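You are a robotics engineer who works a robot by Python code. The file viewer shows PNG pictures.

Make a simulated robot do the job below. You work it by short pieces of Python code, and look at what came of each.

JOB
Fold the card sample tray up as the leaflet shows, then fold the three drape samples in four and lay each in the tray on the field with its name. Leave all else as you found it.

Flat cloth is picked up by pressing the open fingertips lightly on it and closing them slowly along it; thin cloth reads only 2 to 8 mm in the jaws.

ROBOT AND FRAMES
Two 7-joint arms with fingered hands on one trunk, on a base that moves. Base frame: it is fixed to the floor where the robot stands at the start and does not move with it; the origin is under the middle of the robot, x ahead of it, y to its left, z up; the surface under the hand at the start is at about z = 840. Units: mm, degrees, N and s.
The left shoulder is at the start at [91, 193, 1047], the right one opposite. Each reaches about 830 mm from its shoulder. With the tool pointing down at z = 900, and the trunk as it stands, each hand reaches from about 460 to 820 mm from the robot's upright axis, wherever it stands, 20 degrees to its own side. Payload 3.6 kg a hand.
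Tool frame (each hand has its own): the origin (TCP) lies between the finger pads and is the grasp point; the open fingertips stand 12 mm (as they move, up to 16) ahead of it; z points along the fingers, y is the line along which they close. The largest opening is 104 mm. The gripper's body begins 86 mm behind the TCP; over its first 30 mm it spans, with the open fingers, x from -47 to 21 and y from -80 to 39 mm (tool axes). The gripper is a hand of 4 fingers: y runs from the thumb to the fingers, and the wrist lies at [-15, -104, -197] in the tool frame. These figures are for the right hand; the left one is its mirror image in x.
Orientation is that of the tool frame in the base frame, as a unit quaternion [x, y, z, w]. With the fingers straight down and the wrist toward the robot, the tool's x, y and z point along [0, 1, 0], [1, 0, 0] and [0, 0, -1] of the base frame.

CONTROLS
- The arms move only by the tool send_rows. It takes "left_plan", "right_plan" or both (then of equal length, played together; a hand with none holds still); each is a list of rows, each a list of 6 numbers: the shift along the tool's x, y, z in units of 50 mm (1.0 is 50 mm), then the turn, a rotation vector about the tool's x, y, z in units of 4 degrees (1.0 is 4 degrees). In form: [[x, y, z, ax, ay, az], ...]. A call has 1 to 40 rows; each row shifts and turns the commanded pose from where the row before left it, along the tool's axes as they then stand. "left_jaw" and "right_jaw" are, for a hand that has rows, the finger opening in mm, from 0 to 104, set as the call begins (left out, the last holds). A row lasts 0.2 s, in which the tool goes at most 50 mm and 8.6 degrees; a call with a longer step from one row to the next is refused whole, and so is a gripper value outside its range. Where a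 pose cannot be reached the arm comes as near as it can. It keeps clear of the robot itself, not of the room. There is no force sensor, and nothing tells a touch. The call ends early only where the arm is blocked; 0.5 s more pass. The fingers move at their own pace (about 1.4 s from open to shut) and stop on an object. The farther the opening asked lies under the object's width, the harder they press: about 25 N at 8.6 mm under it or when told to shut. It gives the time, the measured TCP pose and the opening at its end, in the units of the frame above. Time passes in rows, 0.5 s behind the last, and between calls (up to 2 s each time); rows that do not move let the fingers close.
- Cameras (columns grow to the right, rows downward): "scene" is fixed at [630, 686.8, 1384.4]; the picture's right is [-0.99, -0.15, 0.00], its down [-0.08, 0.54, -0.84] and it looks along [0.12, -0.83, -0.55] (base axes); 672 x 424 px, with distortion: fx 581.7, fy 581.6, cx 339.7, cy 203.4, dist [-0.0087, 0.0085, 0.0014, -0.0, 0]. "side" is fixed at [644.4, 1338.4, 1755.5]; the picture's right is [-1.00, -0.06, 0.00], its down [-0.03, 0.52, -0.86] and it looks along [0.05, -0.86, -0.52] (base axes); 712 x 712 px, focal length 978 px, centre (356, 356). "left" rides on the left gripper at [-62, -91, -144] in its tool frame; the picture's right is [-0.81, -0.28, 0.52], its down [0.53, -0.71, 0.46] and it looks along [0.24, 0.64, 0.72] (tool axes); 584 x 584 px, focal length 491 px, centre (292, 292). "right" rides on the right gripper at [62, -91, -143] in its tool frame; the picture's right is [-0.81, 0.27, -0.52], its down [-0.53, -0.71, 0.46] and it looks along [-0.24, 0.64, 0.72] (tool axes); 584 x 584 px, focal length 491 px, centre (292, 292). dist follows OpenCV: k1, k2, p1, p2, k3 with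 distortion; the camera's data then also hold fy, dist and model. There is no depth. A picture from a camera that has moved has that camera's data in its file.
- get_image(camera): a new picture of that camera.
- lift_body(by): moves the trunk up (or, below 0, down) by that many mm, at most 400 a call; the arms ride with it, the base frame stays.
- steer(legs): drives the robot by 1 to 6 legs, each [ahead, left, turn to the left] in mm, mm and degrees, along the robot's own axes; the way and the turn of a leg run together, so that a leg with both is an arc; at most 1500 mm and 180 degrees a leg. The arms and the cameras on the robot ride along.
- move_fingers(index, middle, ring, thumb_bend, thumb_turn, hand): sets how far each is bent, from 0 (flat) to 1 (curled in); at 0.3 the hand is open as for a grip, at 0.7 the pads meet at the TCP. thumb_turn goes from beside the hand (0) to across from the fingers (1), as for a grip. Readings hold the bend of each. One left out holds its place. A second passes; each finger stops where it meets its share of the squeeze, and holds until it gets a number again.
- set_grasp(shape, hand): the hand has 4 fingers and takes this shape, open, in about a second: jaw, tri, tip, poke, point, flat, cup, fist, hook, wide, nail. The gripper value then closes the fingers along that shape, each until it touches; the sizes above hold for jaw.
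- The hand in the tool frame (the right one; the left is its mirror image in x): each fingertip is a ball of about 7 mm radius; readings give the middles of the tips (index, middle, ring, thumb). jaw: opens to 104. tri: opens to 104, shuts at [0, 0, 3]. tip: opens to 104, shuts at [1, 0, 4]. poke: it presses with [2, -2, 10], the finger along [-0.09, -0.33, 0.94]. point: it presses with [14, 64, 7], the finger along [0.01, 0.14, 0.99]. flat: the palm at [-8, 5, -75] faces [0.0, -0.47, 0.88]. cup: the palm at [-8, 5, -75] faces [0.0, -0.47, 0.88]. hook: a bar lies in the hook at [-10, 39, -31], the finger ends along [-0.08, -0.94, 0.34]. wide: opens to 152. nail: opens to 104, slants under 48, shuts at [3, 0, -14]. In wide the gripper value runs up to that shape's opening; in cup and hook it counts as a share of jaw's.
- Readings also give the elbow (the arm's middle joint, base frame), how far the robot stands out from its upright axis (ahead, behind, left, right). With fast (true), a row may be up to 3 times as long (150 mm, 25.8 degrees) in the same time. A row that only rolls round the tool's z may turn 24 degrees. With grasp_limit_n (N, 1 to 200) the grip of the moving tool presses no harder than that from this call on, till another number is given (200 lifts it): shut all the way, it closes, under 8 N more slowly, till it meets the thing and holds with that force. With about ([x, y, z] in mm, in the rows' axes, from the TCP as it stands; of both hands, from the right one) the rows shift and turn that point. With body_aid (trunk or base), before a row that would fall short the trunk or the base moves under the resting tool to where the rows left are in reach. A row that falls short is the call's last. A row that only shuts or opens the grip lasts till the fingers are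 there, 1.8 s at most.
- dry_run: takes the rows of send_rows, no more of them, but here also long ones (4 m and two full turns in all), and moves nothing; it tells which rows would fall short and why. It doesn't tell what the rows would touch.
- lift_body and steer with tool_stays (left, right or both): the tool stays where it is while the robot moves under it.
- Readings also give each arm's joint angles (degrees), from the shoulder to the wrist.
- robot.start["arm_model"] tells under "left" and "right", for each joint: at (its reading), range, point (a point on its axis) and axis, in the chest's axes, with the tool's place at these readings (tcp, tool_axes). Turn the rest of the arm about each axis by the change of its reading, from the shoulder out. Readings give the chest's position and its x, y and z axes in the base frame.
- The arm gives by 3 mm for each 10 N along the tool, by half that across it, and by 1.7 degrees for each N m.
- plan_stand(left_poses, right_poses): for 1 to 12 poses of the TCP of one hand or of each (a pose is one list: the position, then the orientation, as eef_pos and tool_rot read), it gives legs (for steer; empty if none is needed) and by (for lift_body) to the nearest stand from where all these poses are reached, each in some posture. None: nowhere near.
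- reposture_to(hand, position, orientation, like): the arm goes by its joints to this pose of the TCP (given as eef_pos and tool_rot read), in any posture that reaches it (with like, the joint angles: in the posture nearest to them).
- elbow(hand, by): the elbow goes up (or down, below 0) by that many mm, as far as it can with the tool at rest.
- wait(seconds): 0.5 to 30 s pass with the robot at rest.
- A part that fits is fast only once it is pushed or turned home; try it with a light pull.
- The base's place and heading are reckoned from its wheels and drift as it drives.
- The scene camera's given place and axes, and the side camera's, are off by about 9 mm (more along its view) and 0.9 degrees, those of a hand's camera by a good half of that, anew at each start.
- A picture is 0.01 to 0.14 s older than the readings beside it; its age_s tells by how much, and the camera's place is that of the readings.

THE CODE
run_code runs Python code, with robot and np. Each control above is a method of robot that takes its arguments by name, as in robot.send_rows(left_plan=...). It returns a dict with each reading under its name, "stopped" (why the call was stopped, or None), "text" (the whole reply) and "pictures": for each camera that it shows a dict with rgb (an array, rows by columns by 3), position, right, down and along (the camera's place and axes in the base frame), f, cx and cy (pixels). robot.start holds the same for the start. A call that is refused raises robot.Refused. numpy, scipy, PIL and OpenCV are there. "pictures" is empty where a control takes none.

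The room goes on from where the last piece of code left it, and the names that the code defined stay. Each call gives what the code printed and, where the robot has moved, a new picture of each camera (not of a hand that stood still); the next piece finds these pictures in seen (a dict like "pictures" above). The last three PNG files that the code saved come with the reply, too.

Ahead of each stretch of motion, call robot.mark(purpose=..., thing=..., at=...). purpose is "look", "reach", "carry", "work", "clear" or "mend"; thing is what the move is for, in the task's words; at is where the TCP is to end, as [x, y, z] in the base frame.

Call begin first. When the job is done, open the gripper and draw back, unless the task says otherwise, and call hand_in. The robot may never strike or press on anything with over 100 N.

Request:
begin()

```text
The code runs in /workdir/runs/start0.
t: 0.0
left_eef_pos: [539.5, 26.0, 1052.7]
left_tool_rot: [0.707, 0.707, -0.001, -0.001]
left_opening: 103.6
left_shape: jaw
left_bend: [0.3, 0.3, 0.3, 0.3, 0.97]
left_fingertips: [[-5.8, 57.5, 3.1], [11.1, 59.0, 4.3], [27.5, 61.1, -0.2], [0.1, -59.0, 2.2]]
left_joint angles: [128.8, 19.2, -54.7, 100.9, 60.1, -115.2, 64.8]
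left_elbow: [391.5, 272.6, 1077.8]
right_eef_pos: [397.7, -276.4, 987.7]
right_tool_rot: [0.707, 0.707, -0.001, 0.001]
right_opening: 103.6
right_shape: jaw
right_bend: [0.3, 0.3, 0.3, 0.3, 0.97]
right_fingertips: [[5.9, 58.1, 3.5], [-10.5, 59.0, 4.1], [-28.8, 59.2, -0.3], [-0.3, -59.4, 1.6]]
right_joint angles: [53.4, 105.3, 9.7, 139.4, 91.9, -72.5, 52.9]
right_elbow: [91.5, -489.0, 1139.7]
trunk travel left (down, up): [-275.0, 261.0]
robot x, y, heading: [-4.3, -1.8, 0.2]
stands out: [616.0, 288.0, 343.0, 567.0]
chest position: [75.5, -0.1, 1058.1]
chest axes: [[0.8142, 0.0, -0.5806], [0.0, 1.0, 0.0], [0.5806, 0.0, 0.8142]]
at 0 s; pictures: scene, right, left, side
```

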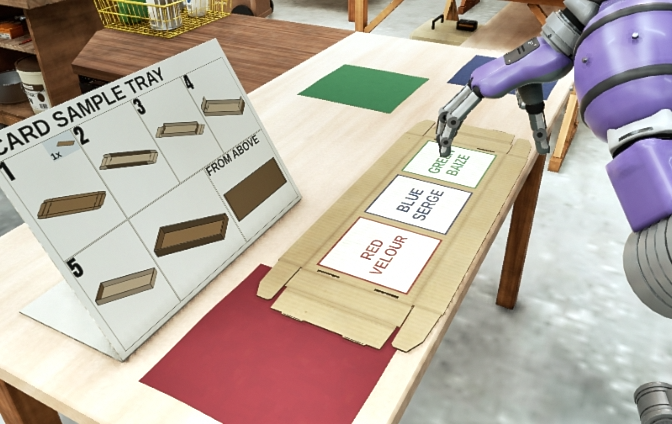

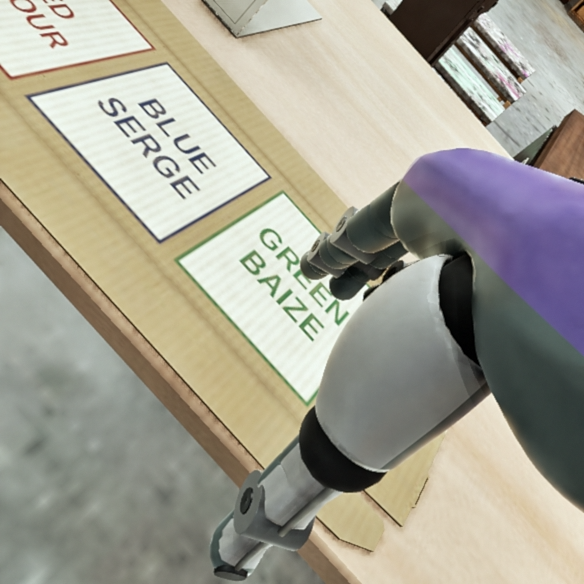

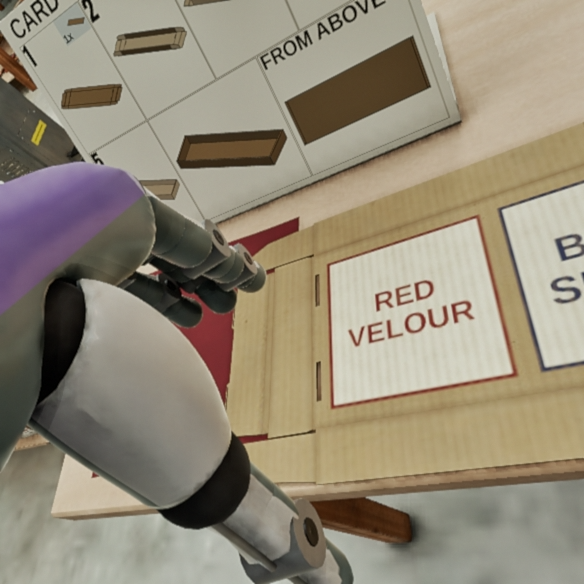

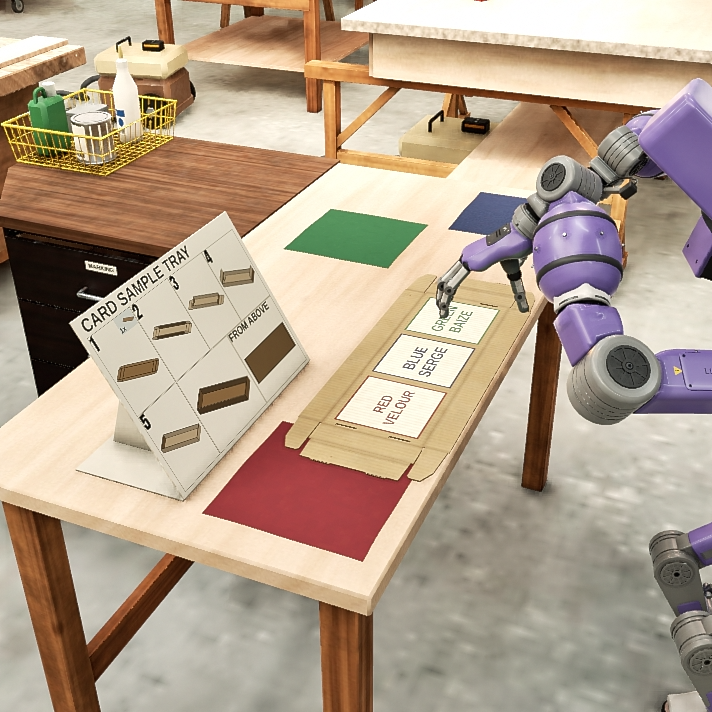

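```python
import numpy as np, cv2
from PIL import Image
S=robot.start
print(S.keys())
P0=S['pictures']
for k,p in P0.items():
    print(k,{a:(b if a!='rgb' else b.shape) for a,b in p.items()})
print(S['arm_model'])
def crop(p,x0,y0,x1,y1,s,name):
    im=Image.fromarray(p['rgb'][y0:y1,x0:x1]).resize((int((x1-x0)*s),int((y1-y0)*s)),Image.LANCZOS); im.save(name)
crop(P0['scene'],0,30,310,370,4,'a.png')
crop(P0['left'],0,0,470,240,3,'b.png')
crop(P0['side'],60,200,320,510,4,'c.png')
```

```text
dict_keys(['stopped', 'text', 't', 'left_eef_pos', 'left_tool_rot', 'left_opening', 'left_shape', 'left_bend', 'left_fingertips', 'left_joint angles', 'left_elbow', 'right_eef_pos', 'right_tool_rot', 'right_opening', 'right_shape', 'right_bend', 'right_fingertips', 'right_joint angles', 'right_elbow', 'trunk travel left (down, up)', 'robot x, y, heading', 'stands out', 'chest position', 'chest axes', 'pictures', 'arm_model'])
scene {'position': array([ 630. ,  686.8, 1384.4]), 'right': array([-0.9891, -0.147 ,  0.    ]), 'down': array([-0.0801,  0.5393, -0.8383]), 'along': array([ 0.1232, -0.8292, -0.5452]), 'f': 581.7, 'cx': 339.7, 'cy': 203.4, 'fy': 581.6, 'dist': array([-0.0087,  0.0085,  0.0014, -0.    ,  0.    ]), 'model': 'radial', 'age_s': 0.094, 'rgb': (424, 672, 3)}
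right {'position': array([ 308.3, -213.3, 1130.6]), 'right': array([ 0.2744, -0.8091,  0.5196]), 'down': array([-0.7118, -0.5342, -0.4559]), 'along': array([ 0.6465, -0.2449, -0.7226]), 'f': 491.1, 'cx': 292.0, 'cy': 292.0, 'age_s': 0.029, 'rgb': (584, 584, 3)}
left {'position': array([ 448.5,  -35.1, 1196.6]), 'right': array([-0.2754, -0.8104, -0.517 ]), 'down': array([-0.7125,  0.5331, -0.4562]), 'along': array([ 0.6453,  0.2427, -0.7243]), 'f': 491.1, 'cx': 292.0, 'cy': 292.0, 'age_s': 0.025, 'rgb': (584, 584, 3)}
side {'position': array([ 644.4, 1338.4, 1755.5]), 'right': array([-0.9983, -0.058 ,  0.    ]), 'down': array([-0.03  ,  0.5153, -0.8565]), 'along': array([ 0.0497, -0.8551, -0.5161]), 'f': 978.1, 'cx': 356.0, 'cy': 356.0, 'age_s': 0.054, 'rgb': (712, 712, 3)}
{'left': {'at': [128.81, 19.21, -54.71, 100.92, 60.1, -115.17, 64.83], 'range': [[-66.0, 170.0], [-23.0, 147.0], [-147.0, 147.0], [2.0, 144.0], [-164.0, 164.0], [-115.0, 115.0], [-172.0, 172.0]], 'point': [[20.0, 124.6, 0.0], [20.0, 192.6, 0.0], [88.9, 223.4, 55.4], [245.1, 272.8, 202.7], [238.7, 202.4, 268.7], [181.9, 42.0, 365.7], [234.4, 42.0, 349.1]], 'axis': [[0.0, -1.0, 0.0], [-0.6268, 0.0, 0.7792], [-0.7358, -0.329, -0.5919], [0.6597, -0.5456, -0.5169], [0.2896, 0.8191, -0.4951], [-0.2724, -0.4254, -0.8631], [-0.9536, -0.0001, 0.301]], 'slides': [False, False, False, False, False, False, False], 'tcp': [381.5, 27.0, 265.7], 'tool_axes': [[-0.0001, 1.0, 0.0], [0.8143, 0.0001, 0.5804], [0.5804, 0.0, -0.8143]]}, 'right': {'at': [53.38, 105.31, 9.66, 139.43, 91.91, -72.51, 52.88], 'range': [[-66.0, 170.0], [-23.0, 147.0], [-147.0, 147.0], [2.0, 144.0], [-164.0, 164.0], [-115.0, 115.0], [-172.0, 172.0]], 'point': [[20.0, -124.6, 0.0], [20.0, -192.6, 0.0], [0.2, -282.9, 14.7], [-32.7, -492.3, 75.0], [15.7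, -439.4, 139.9], [105.5, -290.3, 229.5], [158.0, -290.3, 213.1]], 'axis': [[0.0, -1.0, 0.0], [-0.5965, 0.0, -0.8026], [-0.2119, -0.9645, 0.1575], [-0.8633, 0.2602, 0.4324], [0.4589, 0.7615, 0.4579], [0.2388, -0.602, 0.7619], [0.9542, -0.0003, -0.2993]], 'slides': [False, False, False, False, False, False, False], 'tcp': [305.2, -275.4, 129.9], 'tool_axes': [[-0.0003, 1.0, -0.0018], [0.8132, 0.0012, 0.5819], [0.5819, -0.0013, -0.8132]]}}
at 0 s; pictures: a.png, b.png, c.png
```

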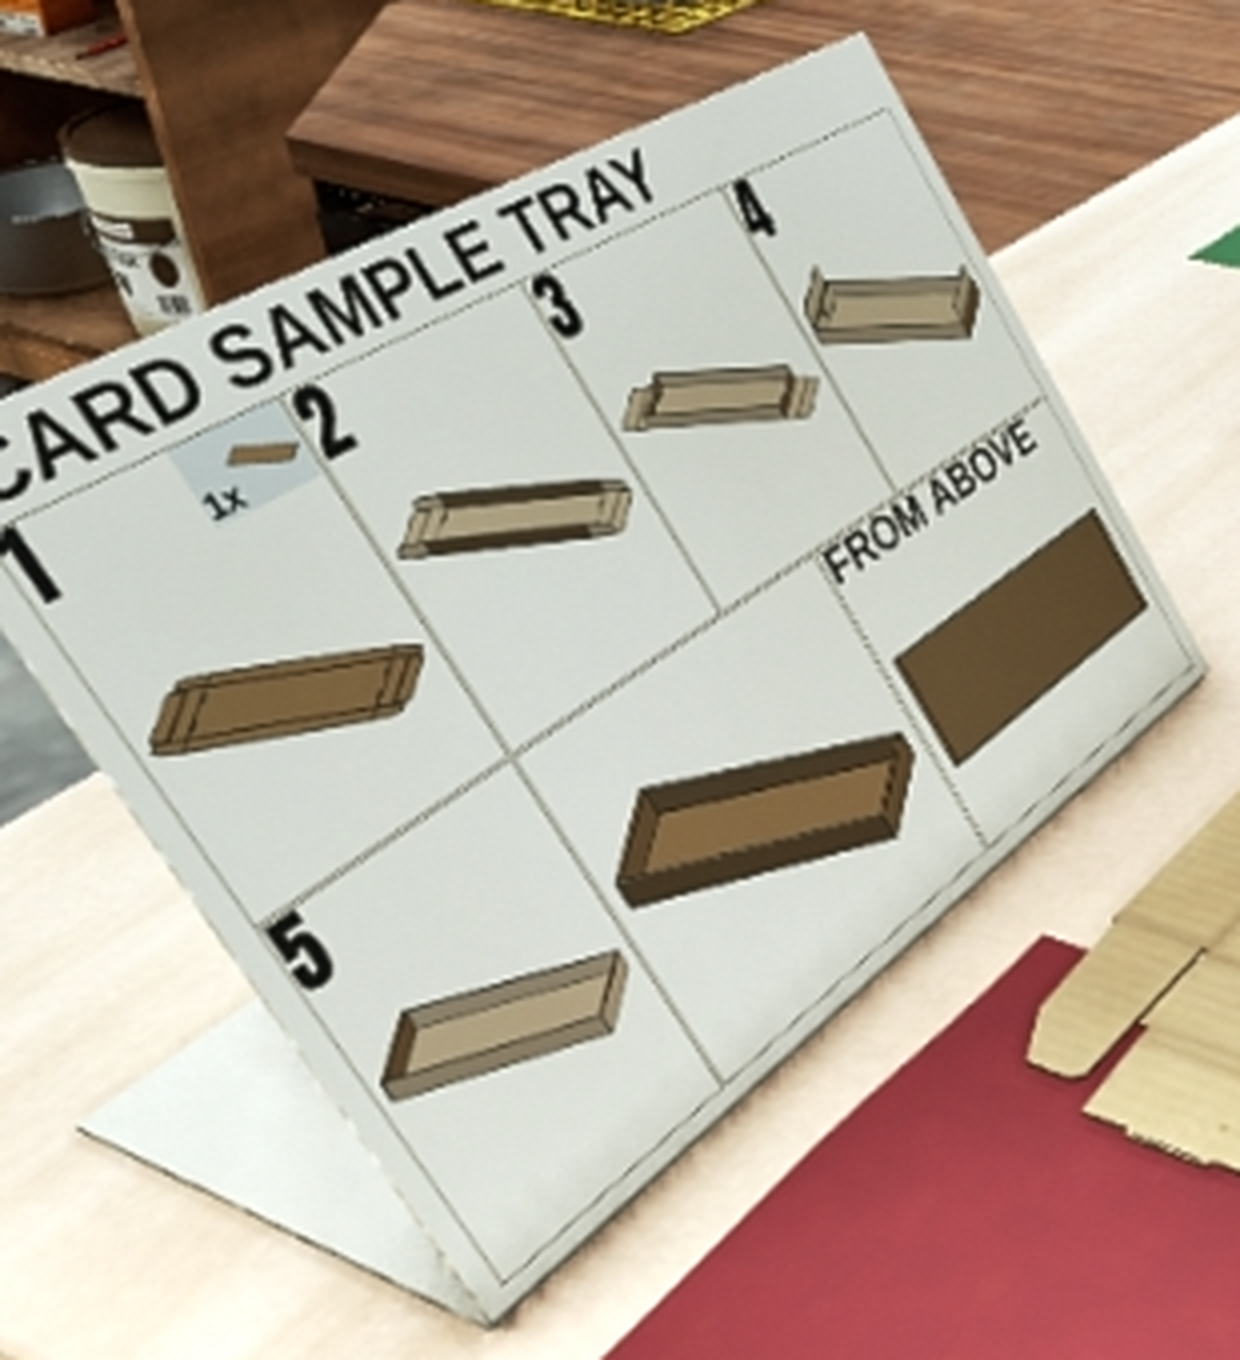

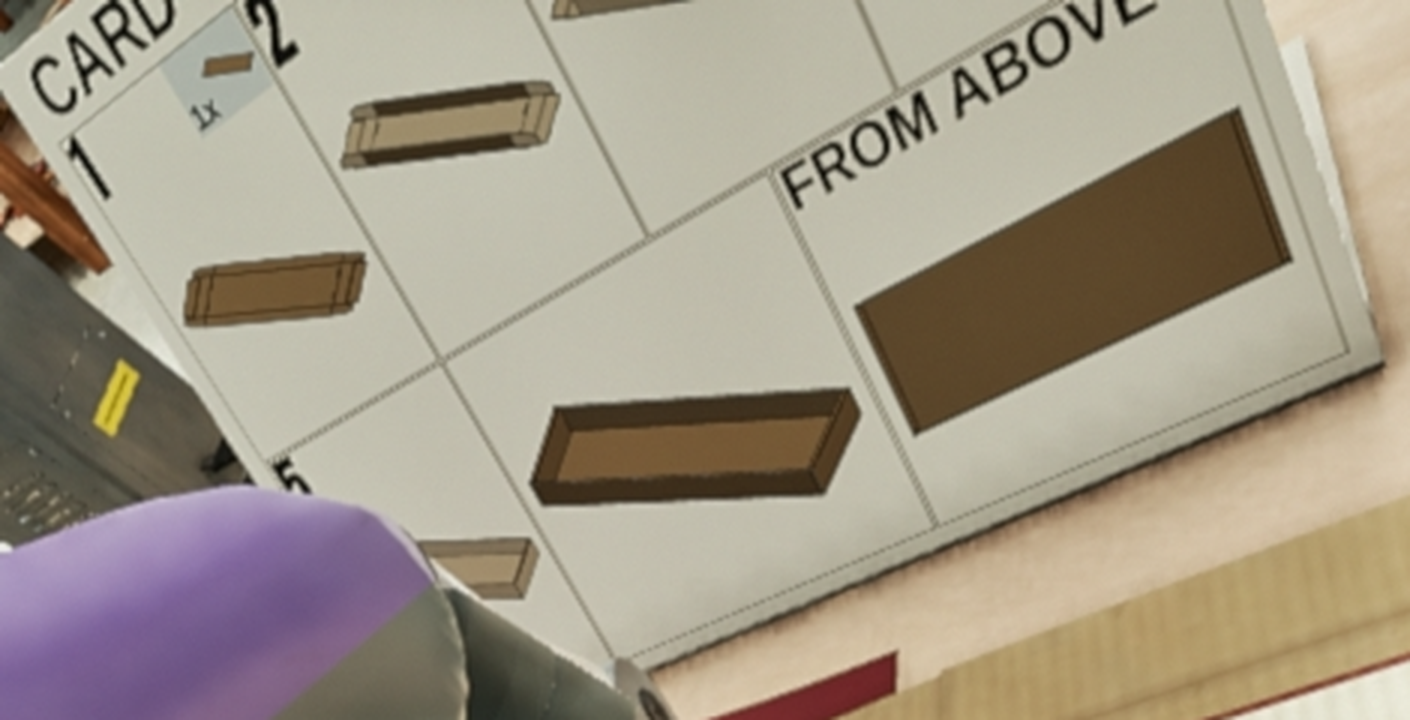

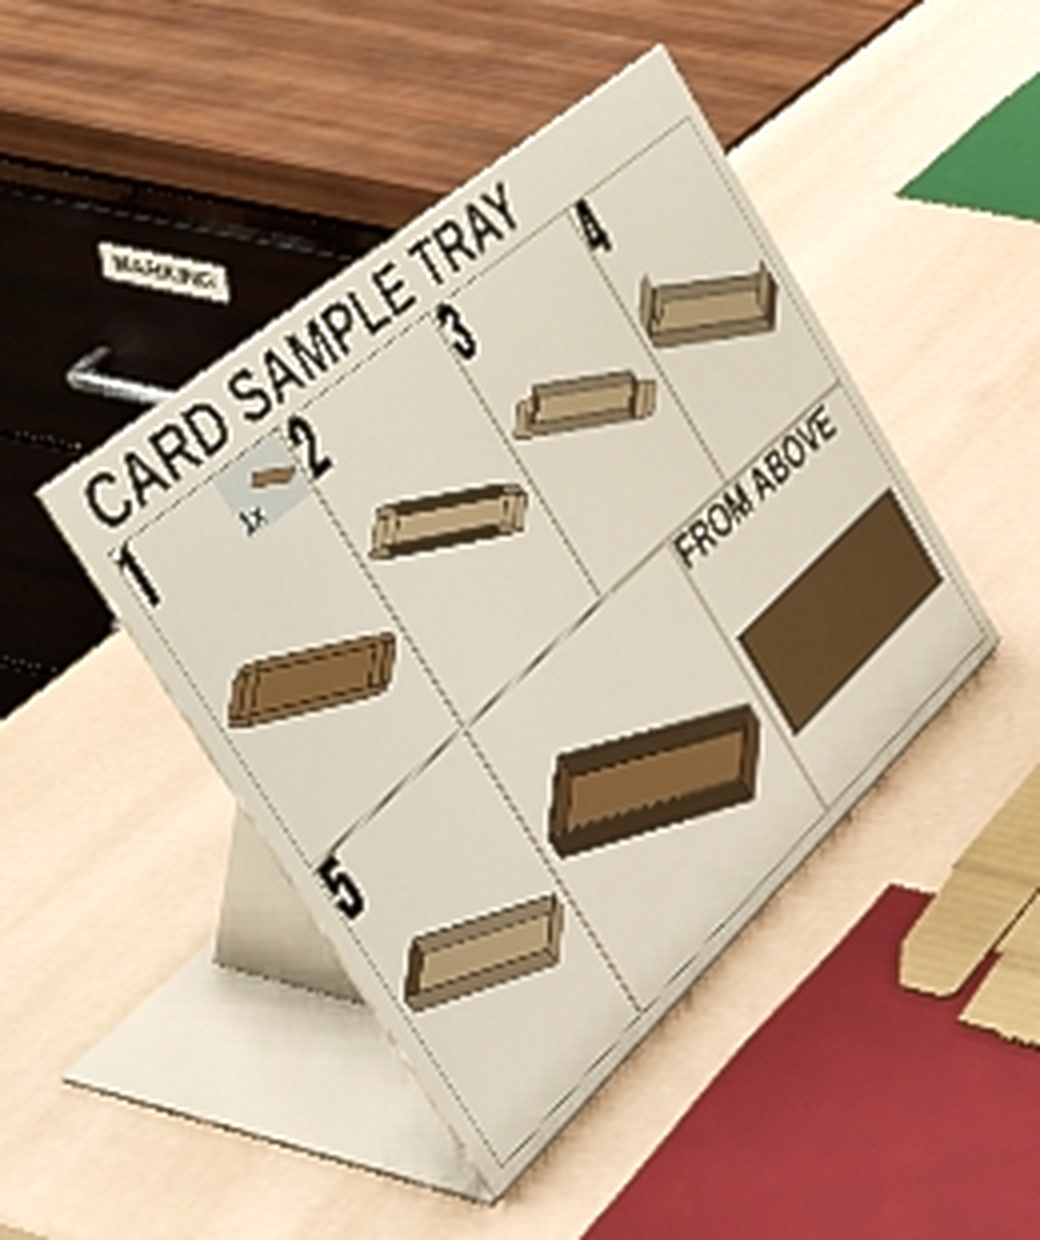

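```python
from PIL import ImageDraw
def proj(p,X):
    X=np.asarray(X,float); d=X-p['position']
    x=d@p['right']; y=d@p['down']; z=d@p['along']
    u=x/z; v=y/z
    if 'dist' in p:
        k1,k2,p1,p2,k3=p['dist']; r2=u*u+v*v; g=1+k1*r2+k2*r2*r2+k3*r2**3
        u,v=u*g+2*p1*u*v+p2*(r2+2*u*u), v*g+p1*(r2+2*v*v)+2*p2*u*v
    out=np.stack([p['f']*u+p['cx'],p.get('fy',p['f'])*v+p['cy']],-1)
    out[z<=0]=-1e4
    return out
def ray(p,uv):
    u=(uv[0]-p['cx'])/p['f']; v=(uv[1]-p['cy'])/p.get('fy',p['f'])
    if 'dist' in p:
        k1,k2,p1,p2,k3=p['dist']; u0,v0=u,v
        for i in range(5):
            r2=u*u+v*v; g=1+k1*r2+k2*r2*r2+k3*r2**3
            u=(u0-2*p1*u*v-p2*(r2+2*u*u))/g; v=(v0-p1*(r2+2*v*v)-2*p2*u*v)/g
    d=u*p['right']+v*p['down']+p['along']; return d/np.linalg.norm(d)
def hit(p,uv,z):
    d=ray(p,uv); return p['position']+d*(z-p['position'][2])/d[2]
def topmap(p,z,xr,yr,s,name=None,grid=50):
    xs=np.arange(xr[1],xr[0],-1/s); ys=np.arange(yr[1],yr[0],-1/s)
    X,Y=np.meshgrid(xs,ys,indexing='ij')
    uv=proj(p,np.stack([X,Y,np.full_like(X,z)],-1)).astype(np.float32)
    im=cv2.remap(p['rgb'],uv[...,0],uv[...,1],cv2.INTER_CUBIC)
    I=Image.fromarray(im); D=ImageDraw.Draw(I,'RGBA')
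    if grid:
        for x in range(int(np.ceil(xr[0]/grid)*grid),int(xr[1])+1,grid):
            r=(xr[1]-x)*s; D.line([(0,r),(I.width,r)],fill=(0,255,255,70)); D.text((2,r),str(x),fill=(255,0,255,255))
        for y in range(int(np.ceil(yr[0]/grid)*grid),int(yr[1])+1,grid):
            c=(yr[1]-y)*s; D.line([(c,0),(c,I.height)],fill=(0,255,255,70)); D.text((c+2,2),str(y),fill=(255,0,255,255))
    if name: I.save(name)
    return I
topmap(P0['scene'],840,(250,1100),(-900,500),1.1,'a.png')
topmap(P0['side'],840,(250,1100),(-900,500),1.1,'b.png')
A=topmap(P0['left'],840,(350,800),(-450,300),2);B=topmap(P0['right'],840,(350,800),(-450,300),2)
C=Image.new('RGB',(A.width,A.height*2));C.paste(A,(0,0));C.paste(B,(0,A.height));C.save('c.png')
```

```text
at 0 s; pictures: a.png, b.png, c.png
```

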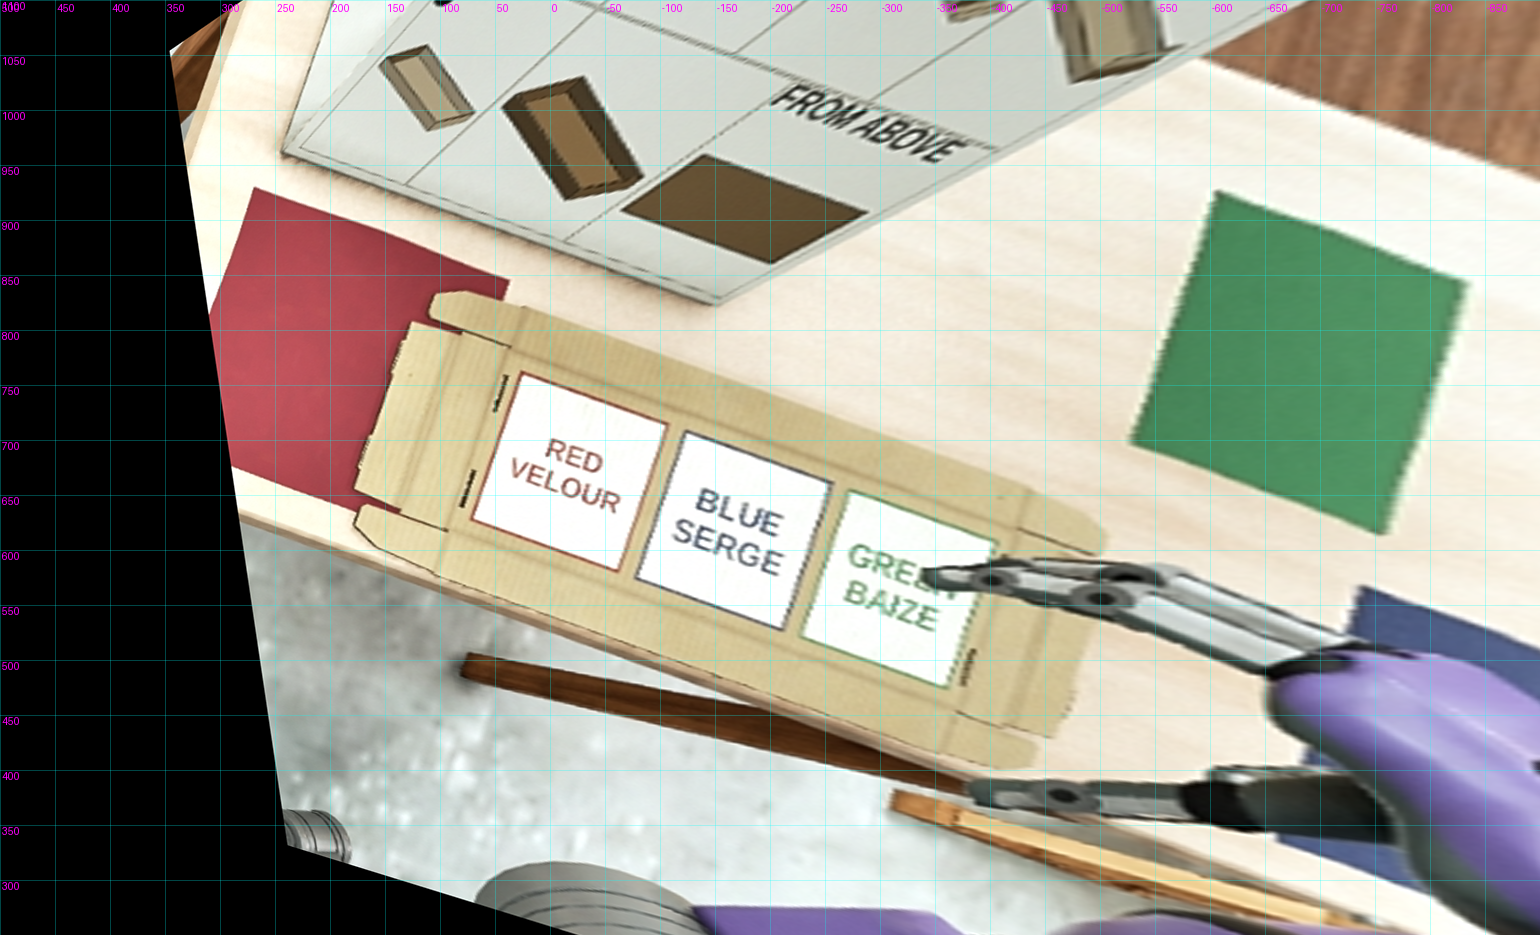

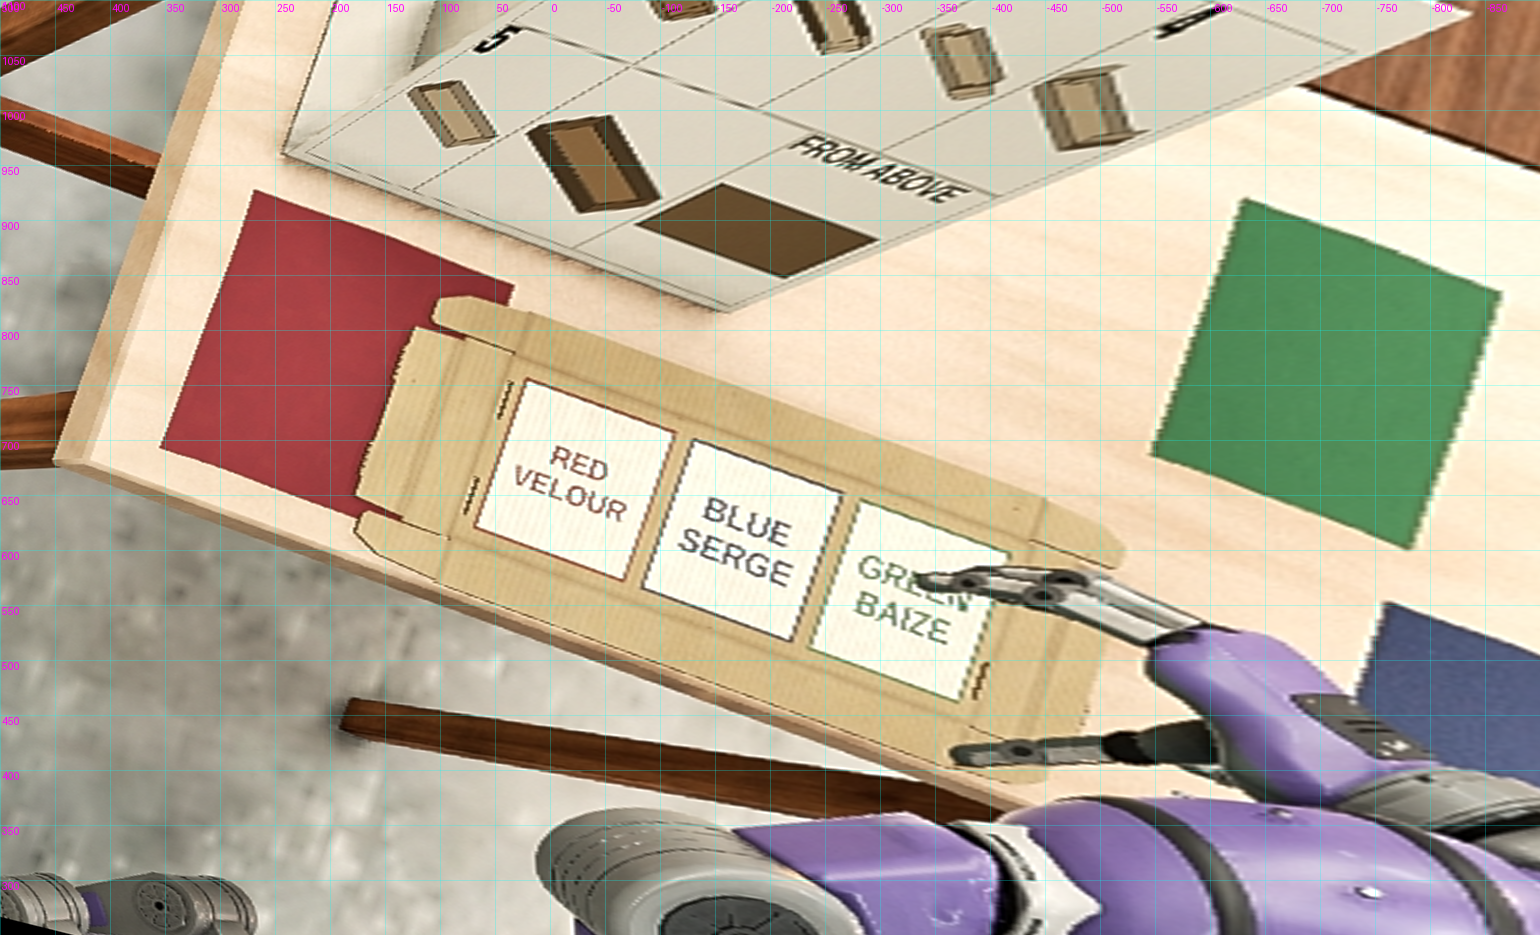

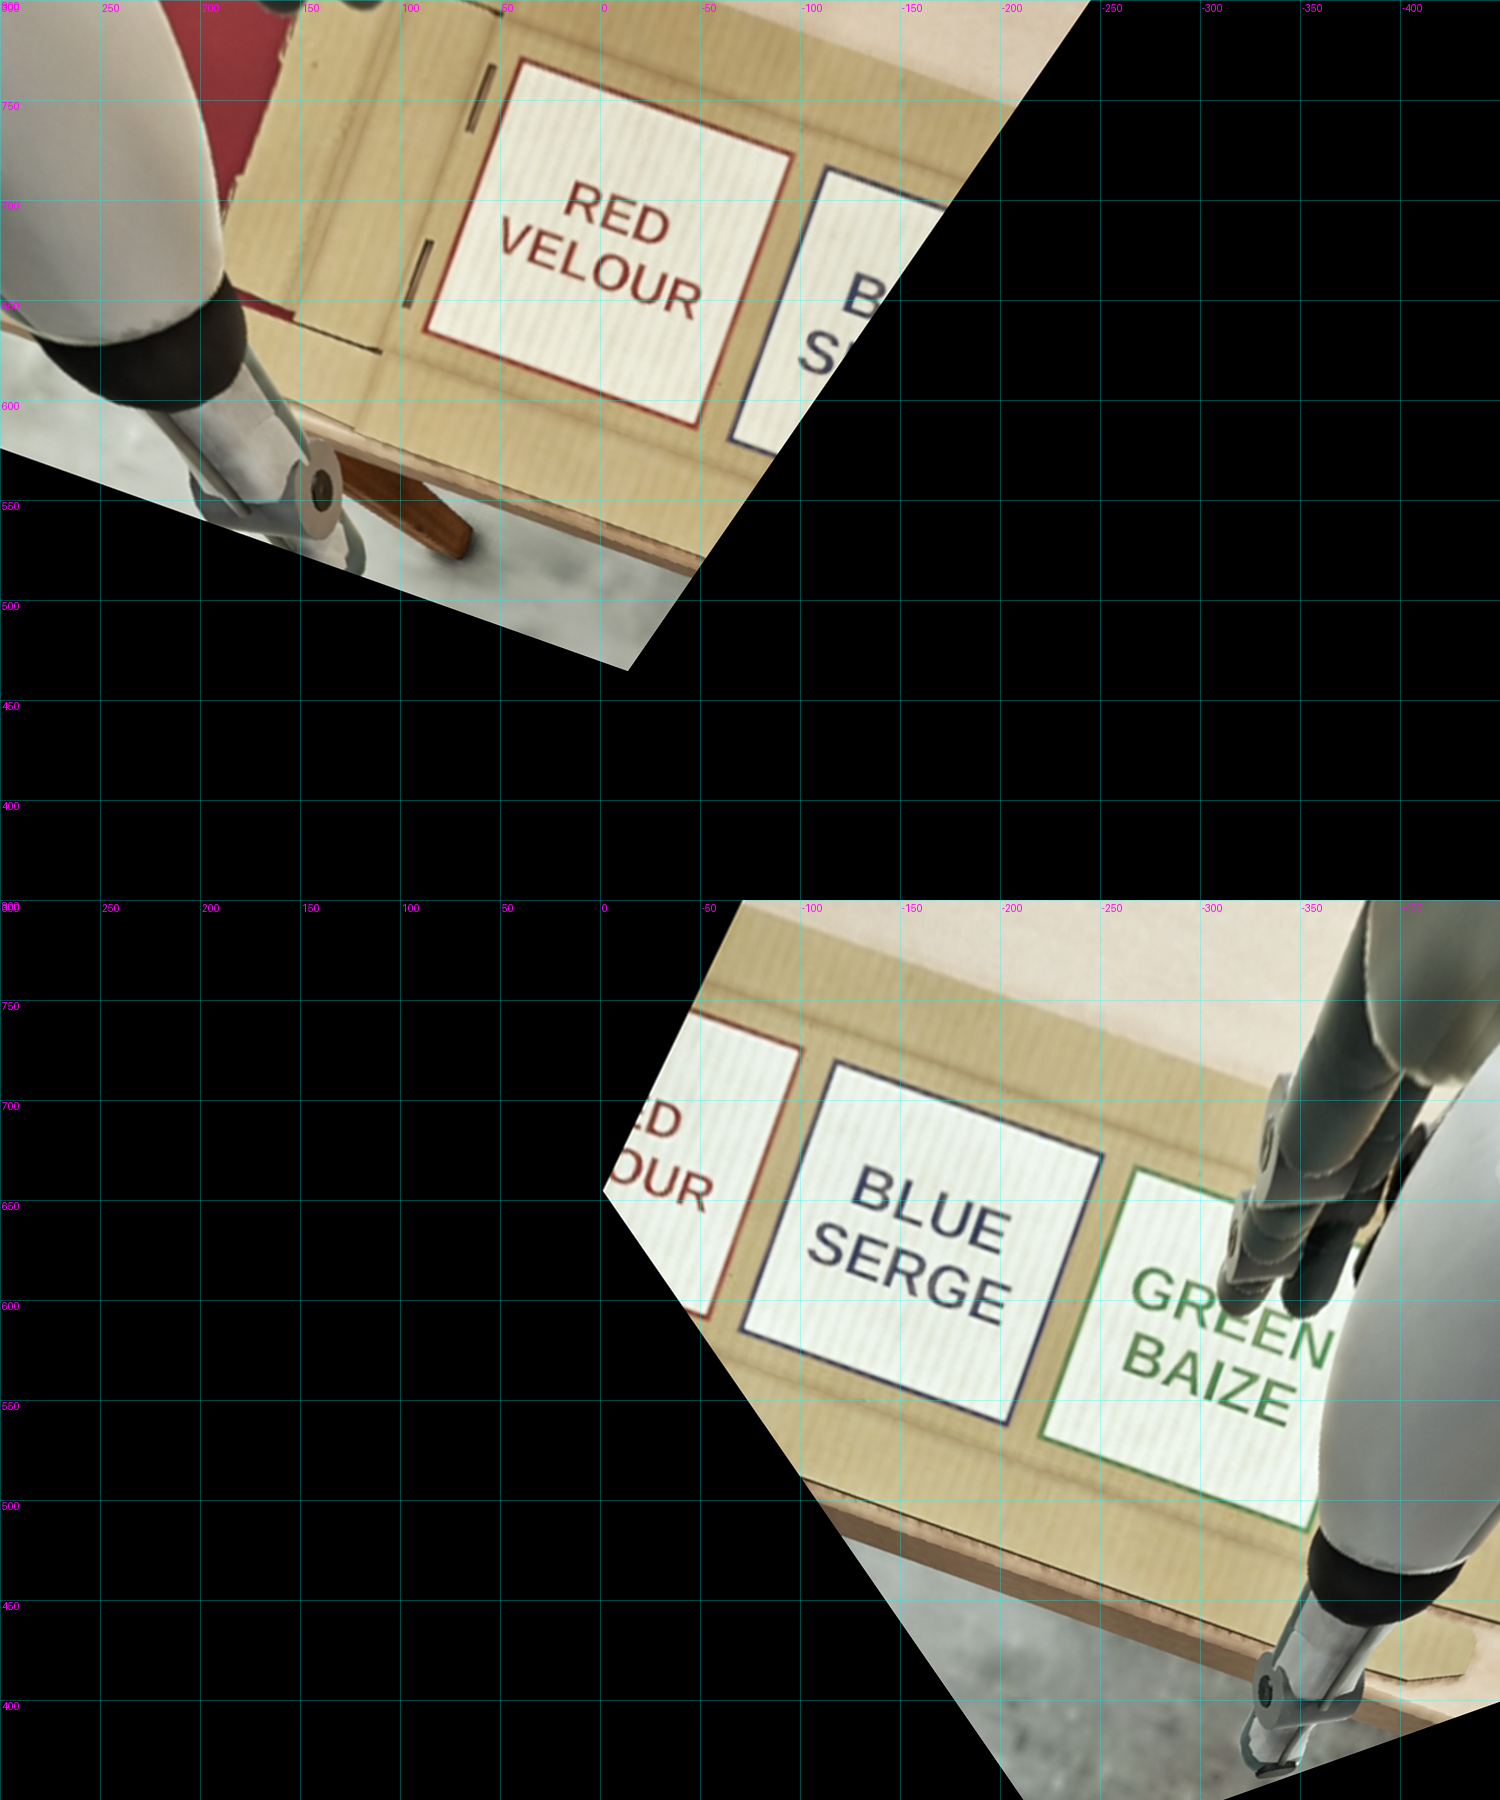

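```python
crop(P0['scene'],240,200,480,380,6,'a.png')
crop(P0['left'],190,190,400,520,5,'b.png')
crop(P0['side'],270,260,570,500,5,'c.png')
```

```text
at 0 s; pictures: a.png, b.png, c.png
```

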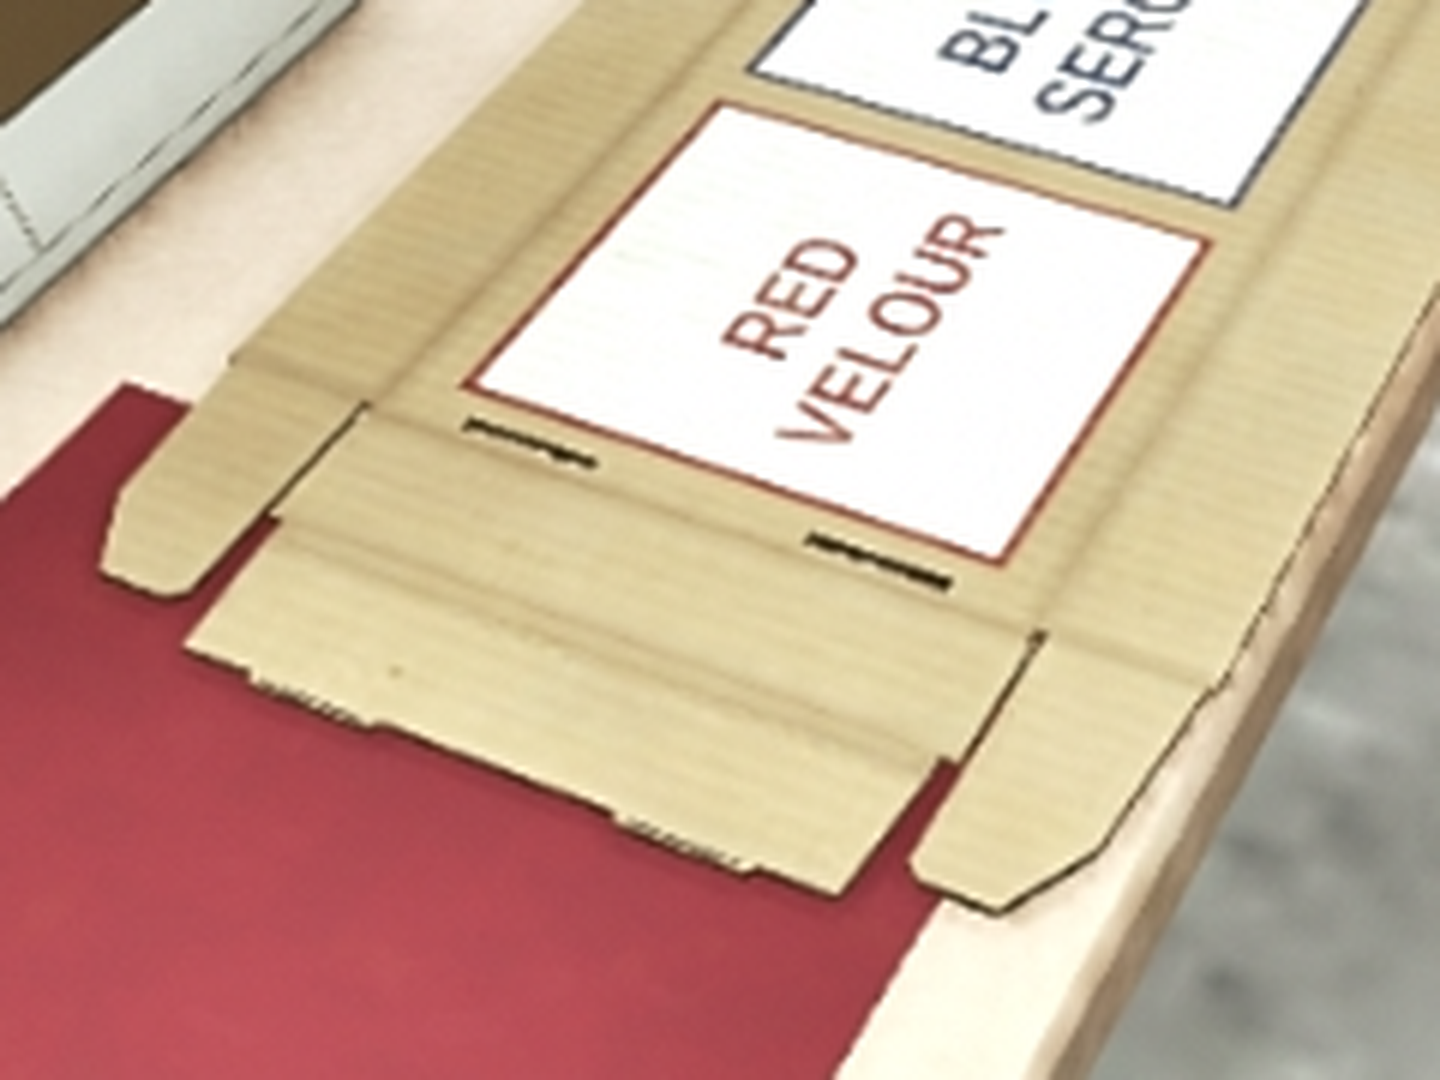

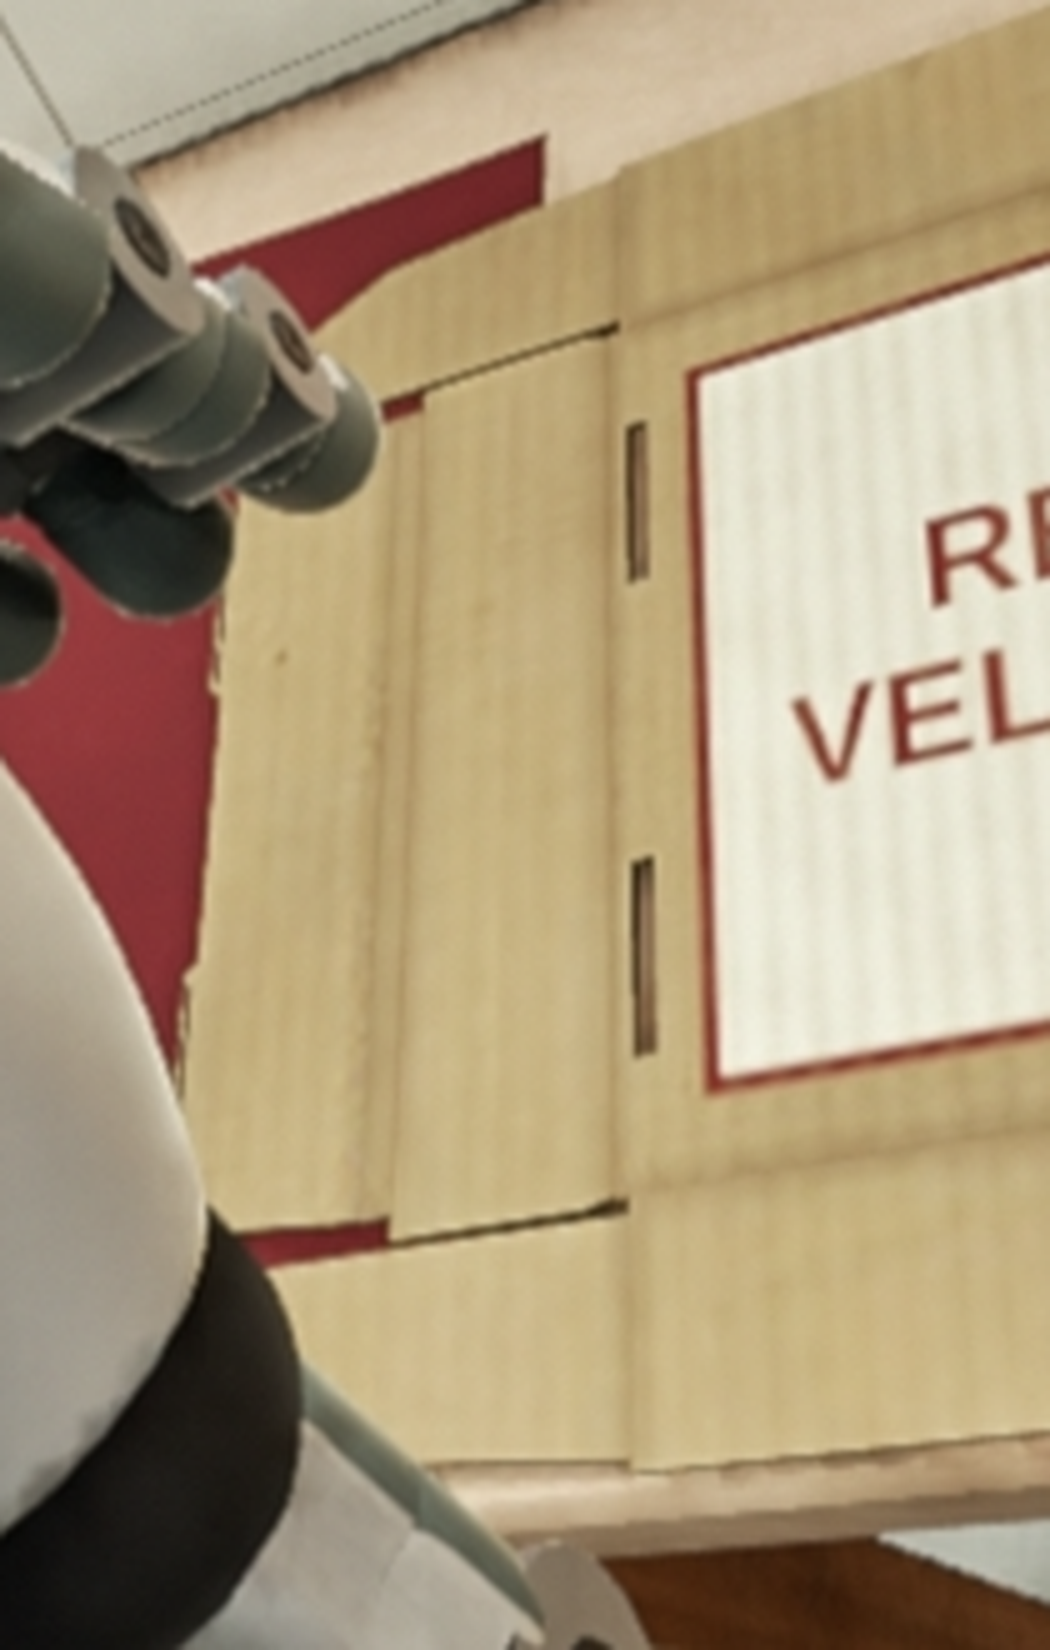

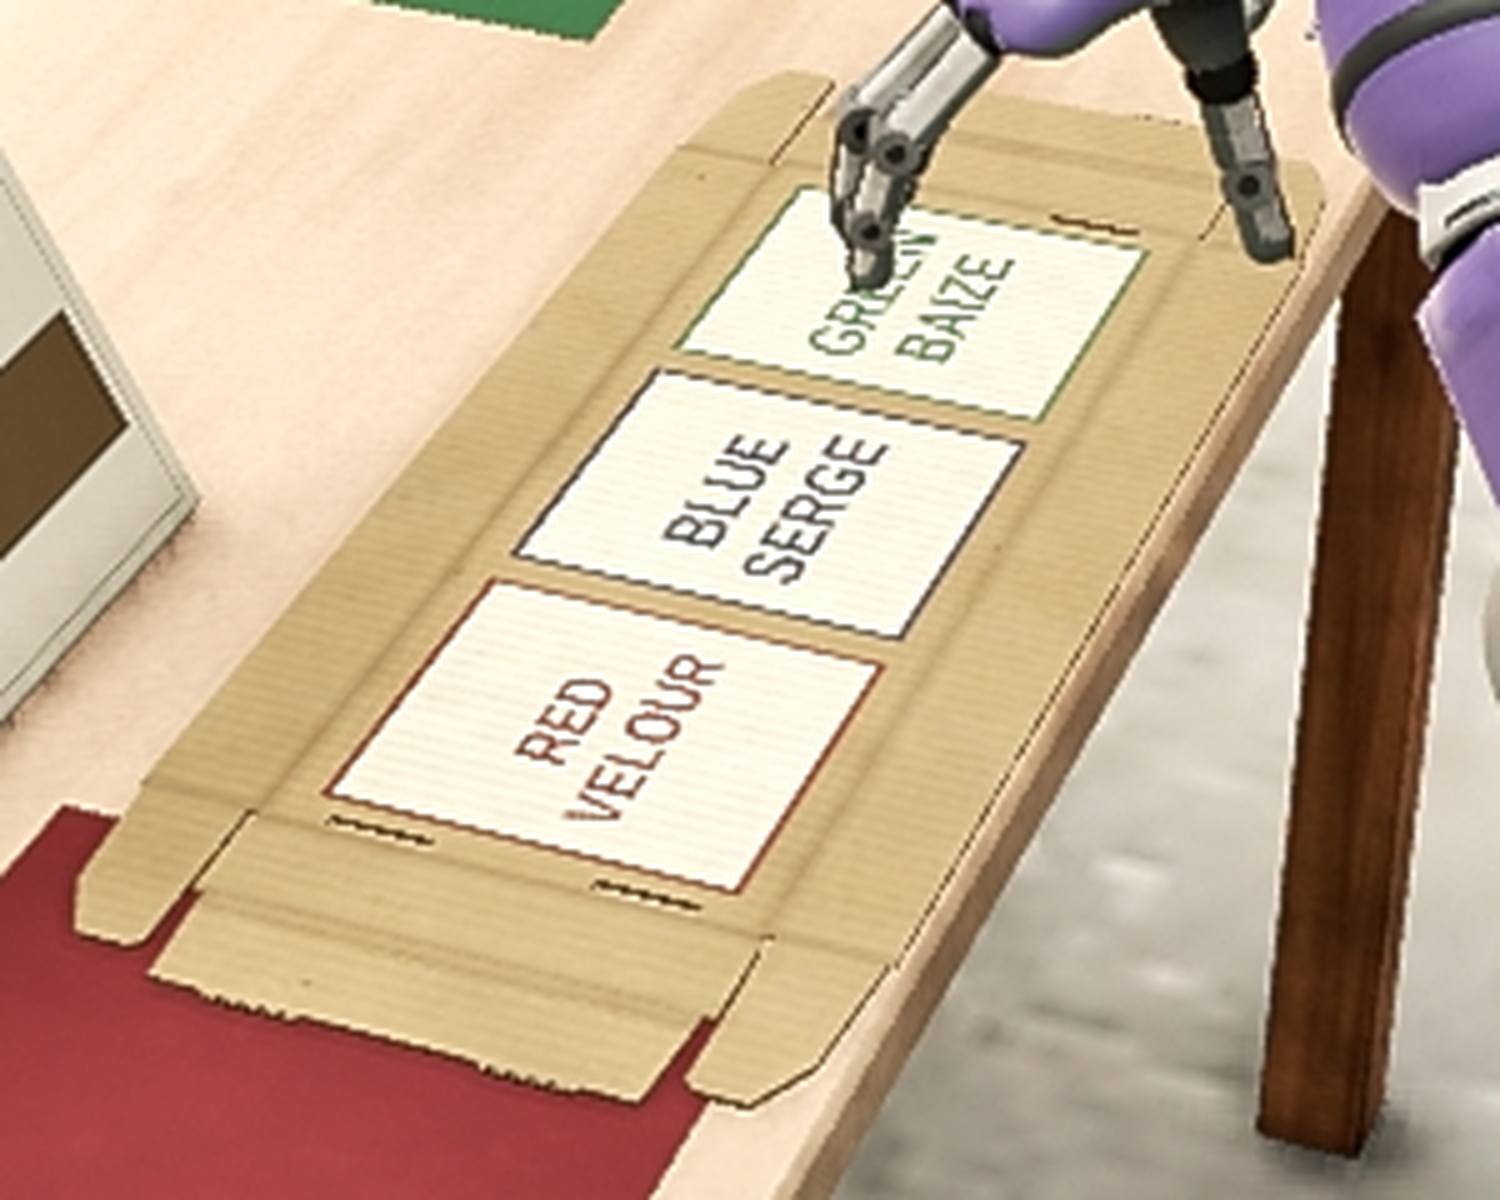

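```python
from scipy.ndimage import map_coordinates
from scipy.optimize import least_squares
from scipy.spatial.transform import Rotation as Rot, Slerp
def fitline(rgb,a,b,w=3.5,t0=0.12,t1=0.88,chan=None):
    a=np.array(a,float);b=np.array(b,float); d=(b-a)/np.linalg.norm(b-a); n=np.array([-d[1],d[0]])
    g=rgb.astype(float).mean(2) if chan is None else rgb[...,chan].astype(float)
    pts=[]; ss=np.linspace(-w,w,57)
    for t in np.linspace(t0,t1,30):
        c=a+(b-a)*t; Q=c+ss[:,None]*n
        v=map_coordinates(g,[Q[:,1],Q[:,0]],order=3,mode='nearest'); pts.append(Q[np.argmin(v)])
    pts=np.array(pts)
    for it in range(3):
        m=pts.mean(0); dd=np.linalg.svd(pts-m)[2][0]; nn=np.array([-dd[1],dd[0]]); r=(pts-m)@nn
        pts=pts[np.abs(r)<max(0.5,1.8*r.std())]
    return m,dd
def isect(l1,l2):
    t=np.linalg.solve(np.array([l1[1],-l2[1]]).T,l2[0]-l1[0]); return l1[0]+t[0]*l1[1]
def quad(rgb,c,rng={}):
    c=np.array(c,float)
    for it in range(2):
        L=[fitline(rgb,c[i],c[(i+1)%4],3.5 if it==0 else 2,*rng.get(i,(0.12,0.88))) for i in range(4)]
        c=np.array([isect(L[i-1],L[i]) for i in range(4)])
    return c
# order: far-left, far-right, near-right, near-left
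obs={}
obs['scene','R']=quad(P0['scene']['rgb'],[(317.5,264),(359.5,216.5),(441.5,240),(406.5,294)])
obs['scene','B']=quad(P0['scene']['rgb'],[(364.5,211.5),(398,175),(473,193),(445.5,234.5)])
obs['side','R']=quad(P0['side']['rgb'],[(335,418.5),(368,375.5),(446.5,392.5),(417.5,438)])
obs['side','B']=quad(P0['side']['rgb'],[(372.5,370.5),(401.5,333.5),(475,348),(450,387.5)])
obs['left','R']=quad(P0['left']['rgb'],[(328,264),(479,216),(516,375),(331.5,407.5)])
obs['right','B']=quad(P0['right']['rgb'],[(166,63),(270,178),(160,242),(27,96)])
for k,v in obs.items(): print(k,v.round(1).tolist(), np.array([hit(P0[k[0]],q,843)[:2] for q in v]).round(1).tolist())
```

```text
('scene', 'R') [[317.0, 263.9], [359.7, 216.2], [441.3, 239.5], [406.2, 293.6]] [[761.4, 29.8], [713.9, -103.1], [580.6, -57.7], [628.2, 75.5]]
('scene', 'B') [[364.1, 211.4], [397.6, 173.9], [472.0, 192.3], [444.8, 234.1]] [[708.4, -118.4], [660.9, -251.5], [527.4, -206.5], [575.1, -73.2]]
('side', 'R') [[334.5, 418.4], [368.3, 375.2], [446.1, 392.5], [416.8, 438.2]] [[755.9, 25.8], [707.0, -109.7], [572.1, -62.2], [621.2, 73.3]]
('side', 'B') [[372.0, 370.6], [401.3, 333.2], [474.6, 348.1], [449.3, 387.5]] [[701.3, -125.4], [652.1, -261.3], [517.0, -214.1], [566.3, -78.1]]
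('left', 'R') [[327.7, 264.2], [477.2, 215.6], [515.1, 374.4], [332.0, 407.1]] [[768.2, 38.6], [720.4, -95.9], [585.3, -47.4], [633.1, 87.0]]
('right', 'B') [[166.8, 62.6], [270.0, 176.9], [159.1, 241.9], [27.0, 96.2]] [[715.4, -118.8], [668.8, -250.8], [535.4, -203.2], [582.2, -71.6]]
at 0 s; pictures: none, as the robot has not moved
```

```python
def Rq(q): return Rot.from_quat(q).as_matrix()
def tips(st,h): return np.array(st[h+'_eef_pos'])+np.array(st[h+'_fingertips'])@Rq(st[h+'_tool_rot']).T
def view(p,box,s,pts=None,name=None,rad=None,segs=None):
    x0,y0,x1,y1=box
    im=Image.fromarray(p['rgb']).crop(box).resize((int((x1-x0)*s),int((y1-y0)*s)),Image.LANCZOS); D=ImageDraw.Draw(im)
    f=lambda X:(proj(p,np.array(X,float).reshape(-1,3))-[x0,y0]+0.5)*s
    if pts is not None:
        for X in pts:
            u=f(X)[0]; r=3 if rad is None else rad*p['f']/((X-p['position'])@p['along'])*s
            D.ellipse([u[0]-r,u[1]-r,u[0]+r,u[1]+r],outline=(255,0,0))
    if segs is not None:
        for sg in segs:
            D.line([tuple(q) for q in f(sg)],fill=(0,255,255))
    if name: im.save(name)
    return im
def sheet(ims,name,cols=None):
    cols=cols or len(ims); w=max(i.width for i in ims); h=max(i.height for i in ims); rows=-(-len(ims)//cols)
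    C=Image.new('RGB',(w*cols,h*rows))
    for k,i in enumerate(ims): C.paste(i,((k%cols)*w,(k//cols)*h))
    C.save(name)
TL=tips(S,'left');TR=tips(S,'right')
sheet([view(P0['scene'],(420,90,570,180),8,TL,rad=7),view(P0['side'],(410,250,560,340),8,TL,rad=7)],'a.png',1)
sheet([view(P0['left'],(130,210,380,584),3,TL,rad=7),view(P0['right'],(190,210,440,584),3,TR,rad=7)],'b.png')
```

```text
at 0 s; pictures: a.png, b.png
```

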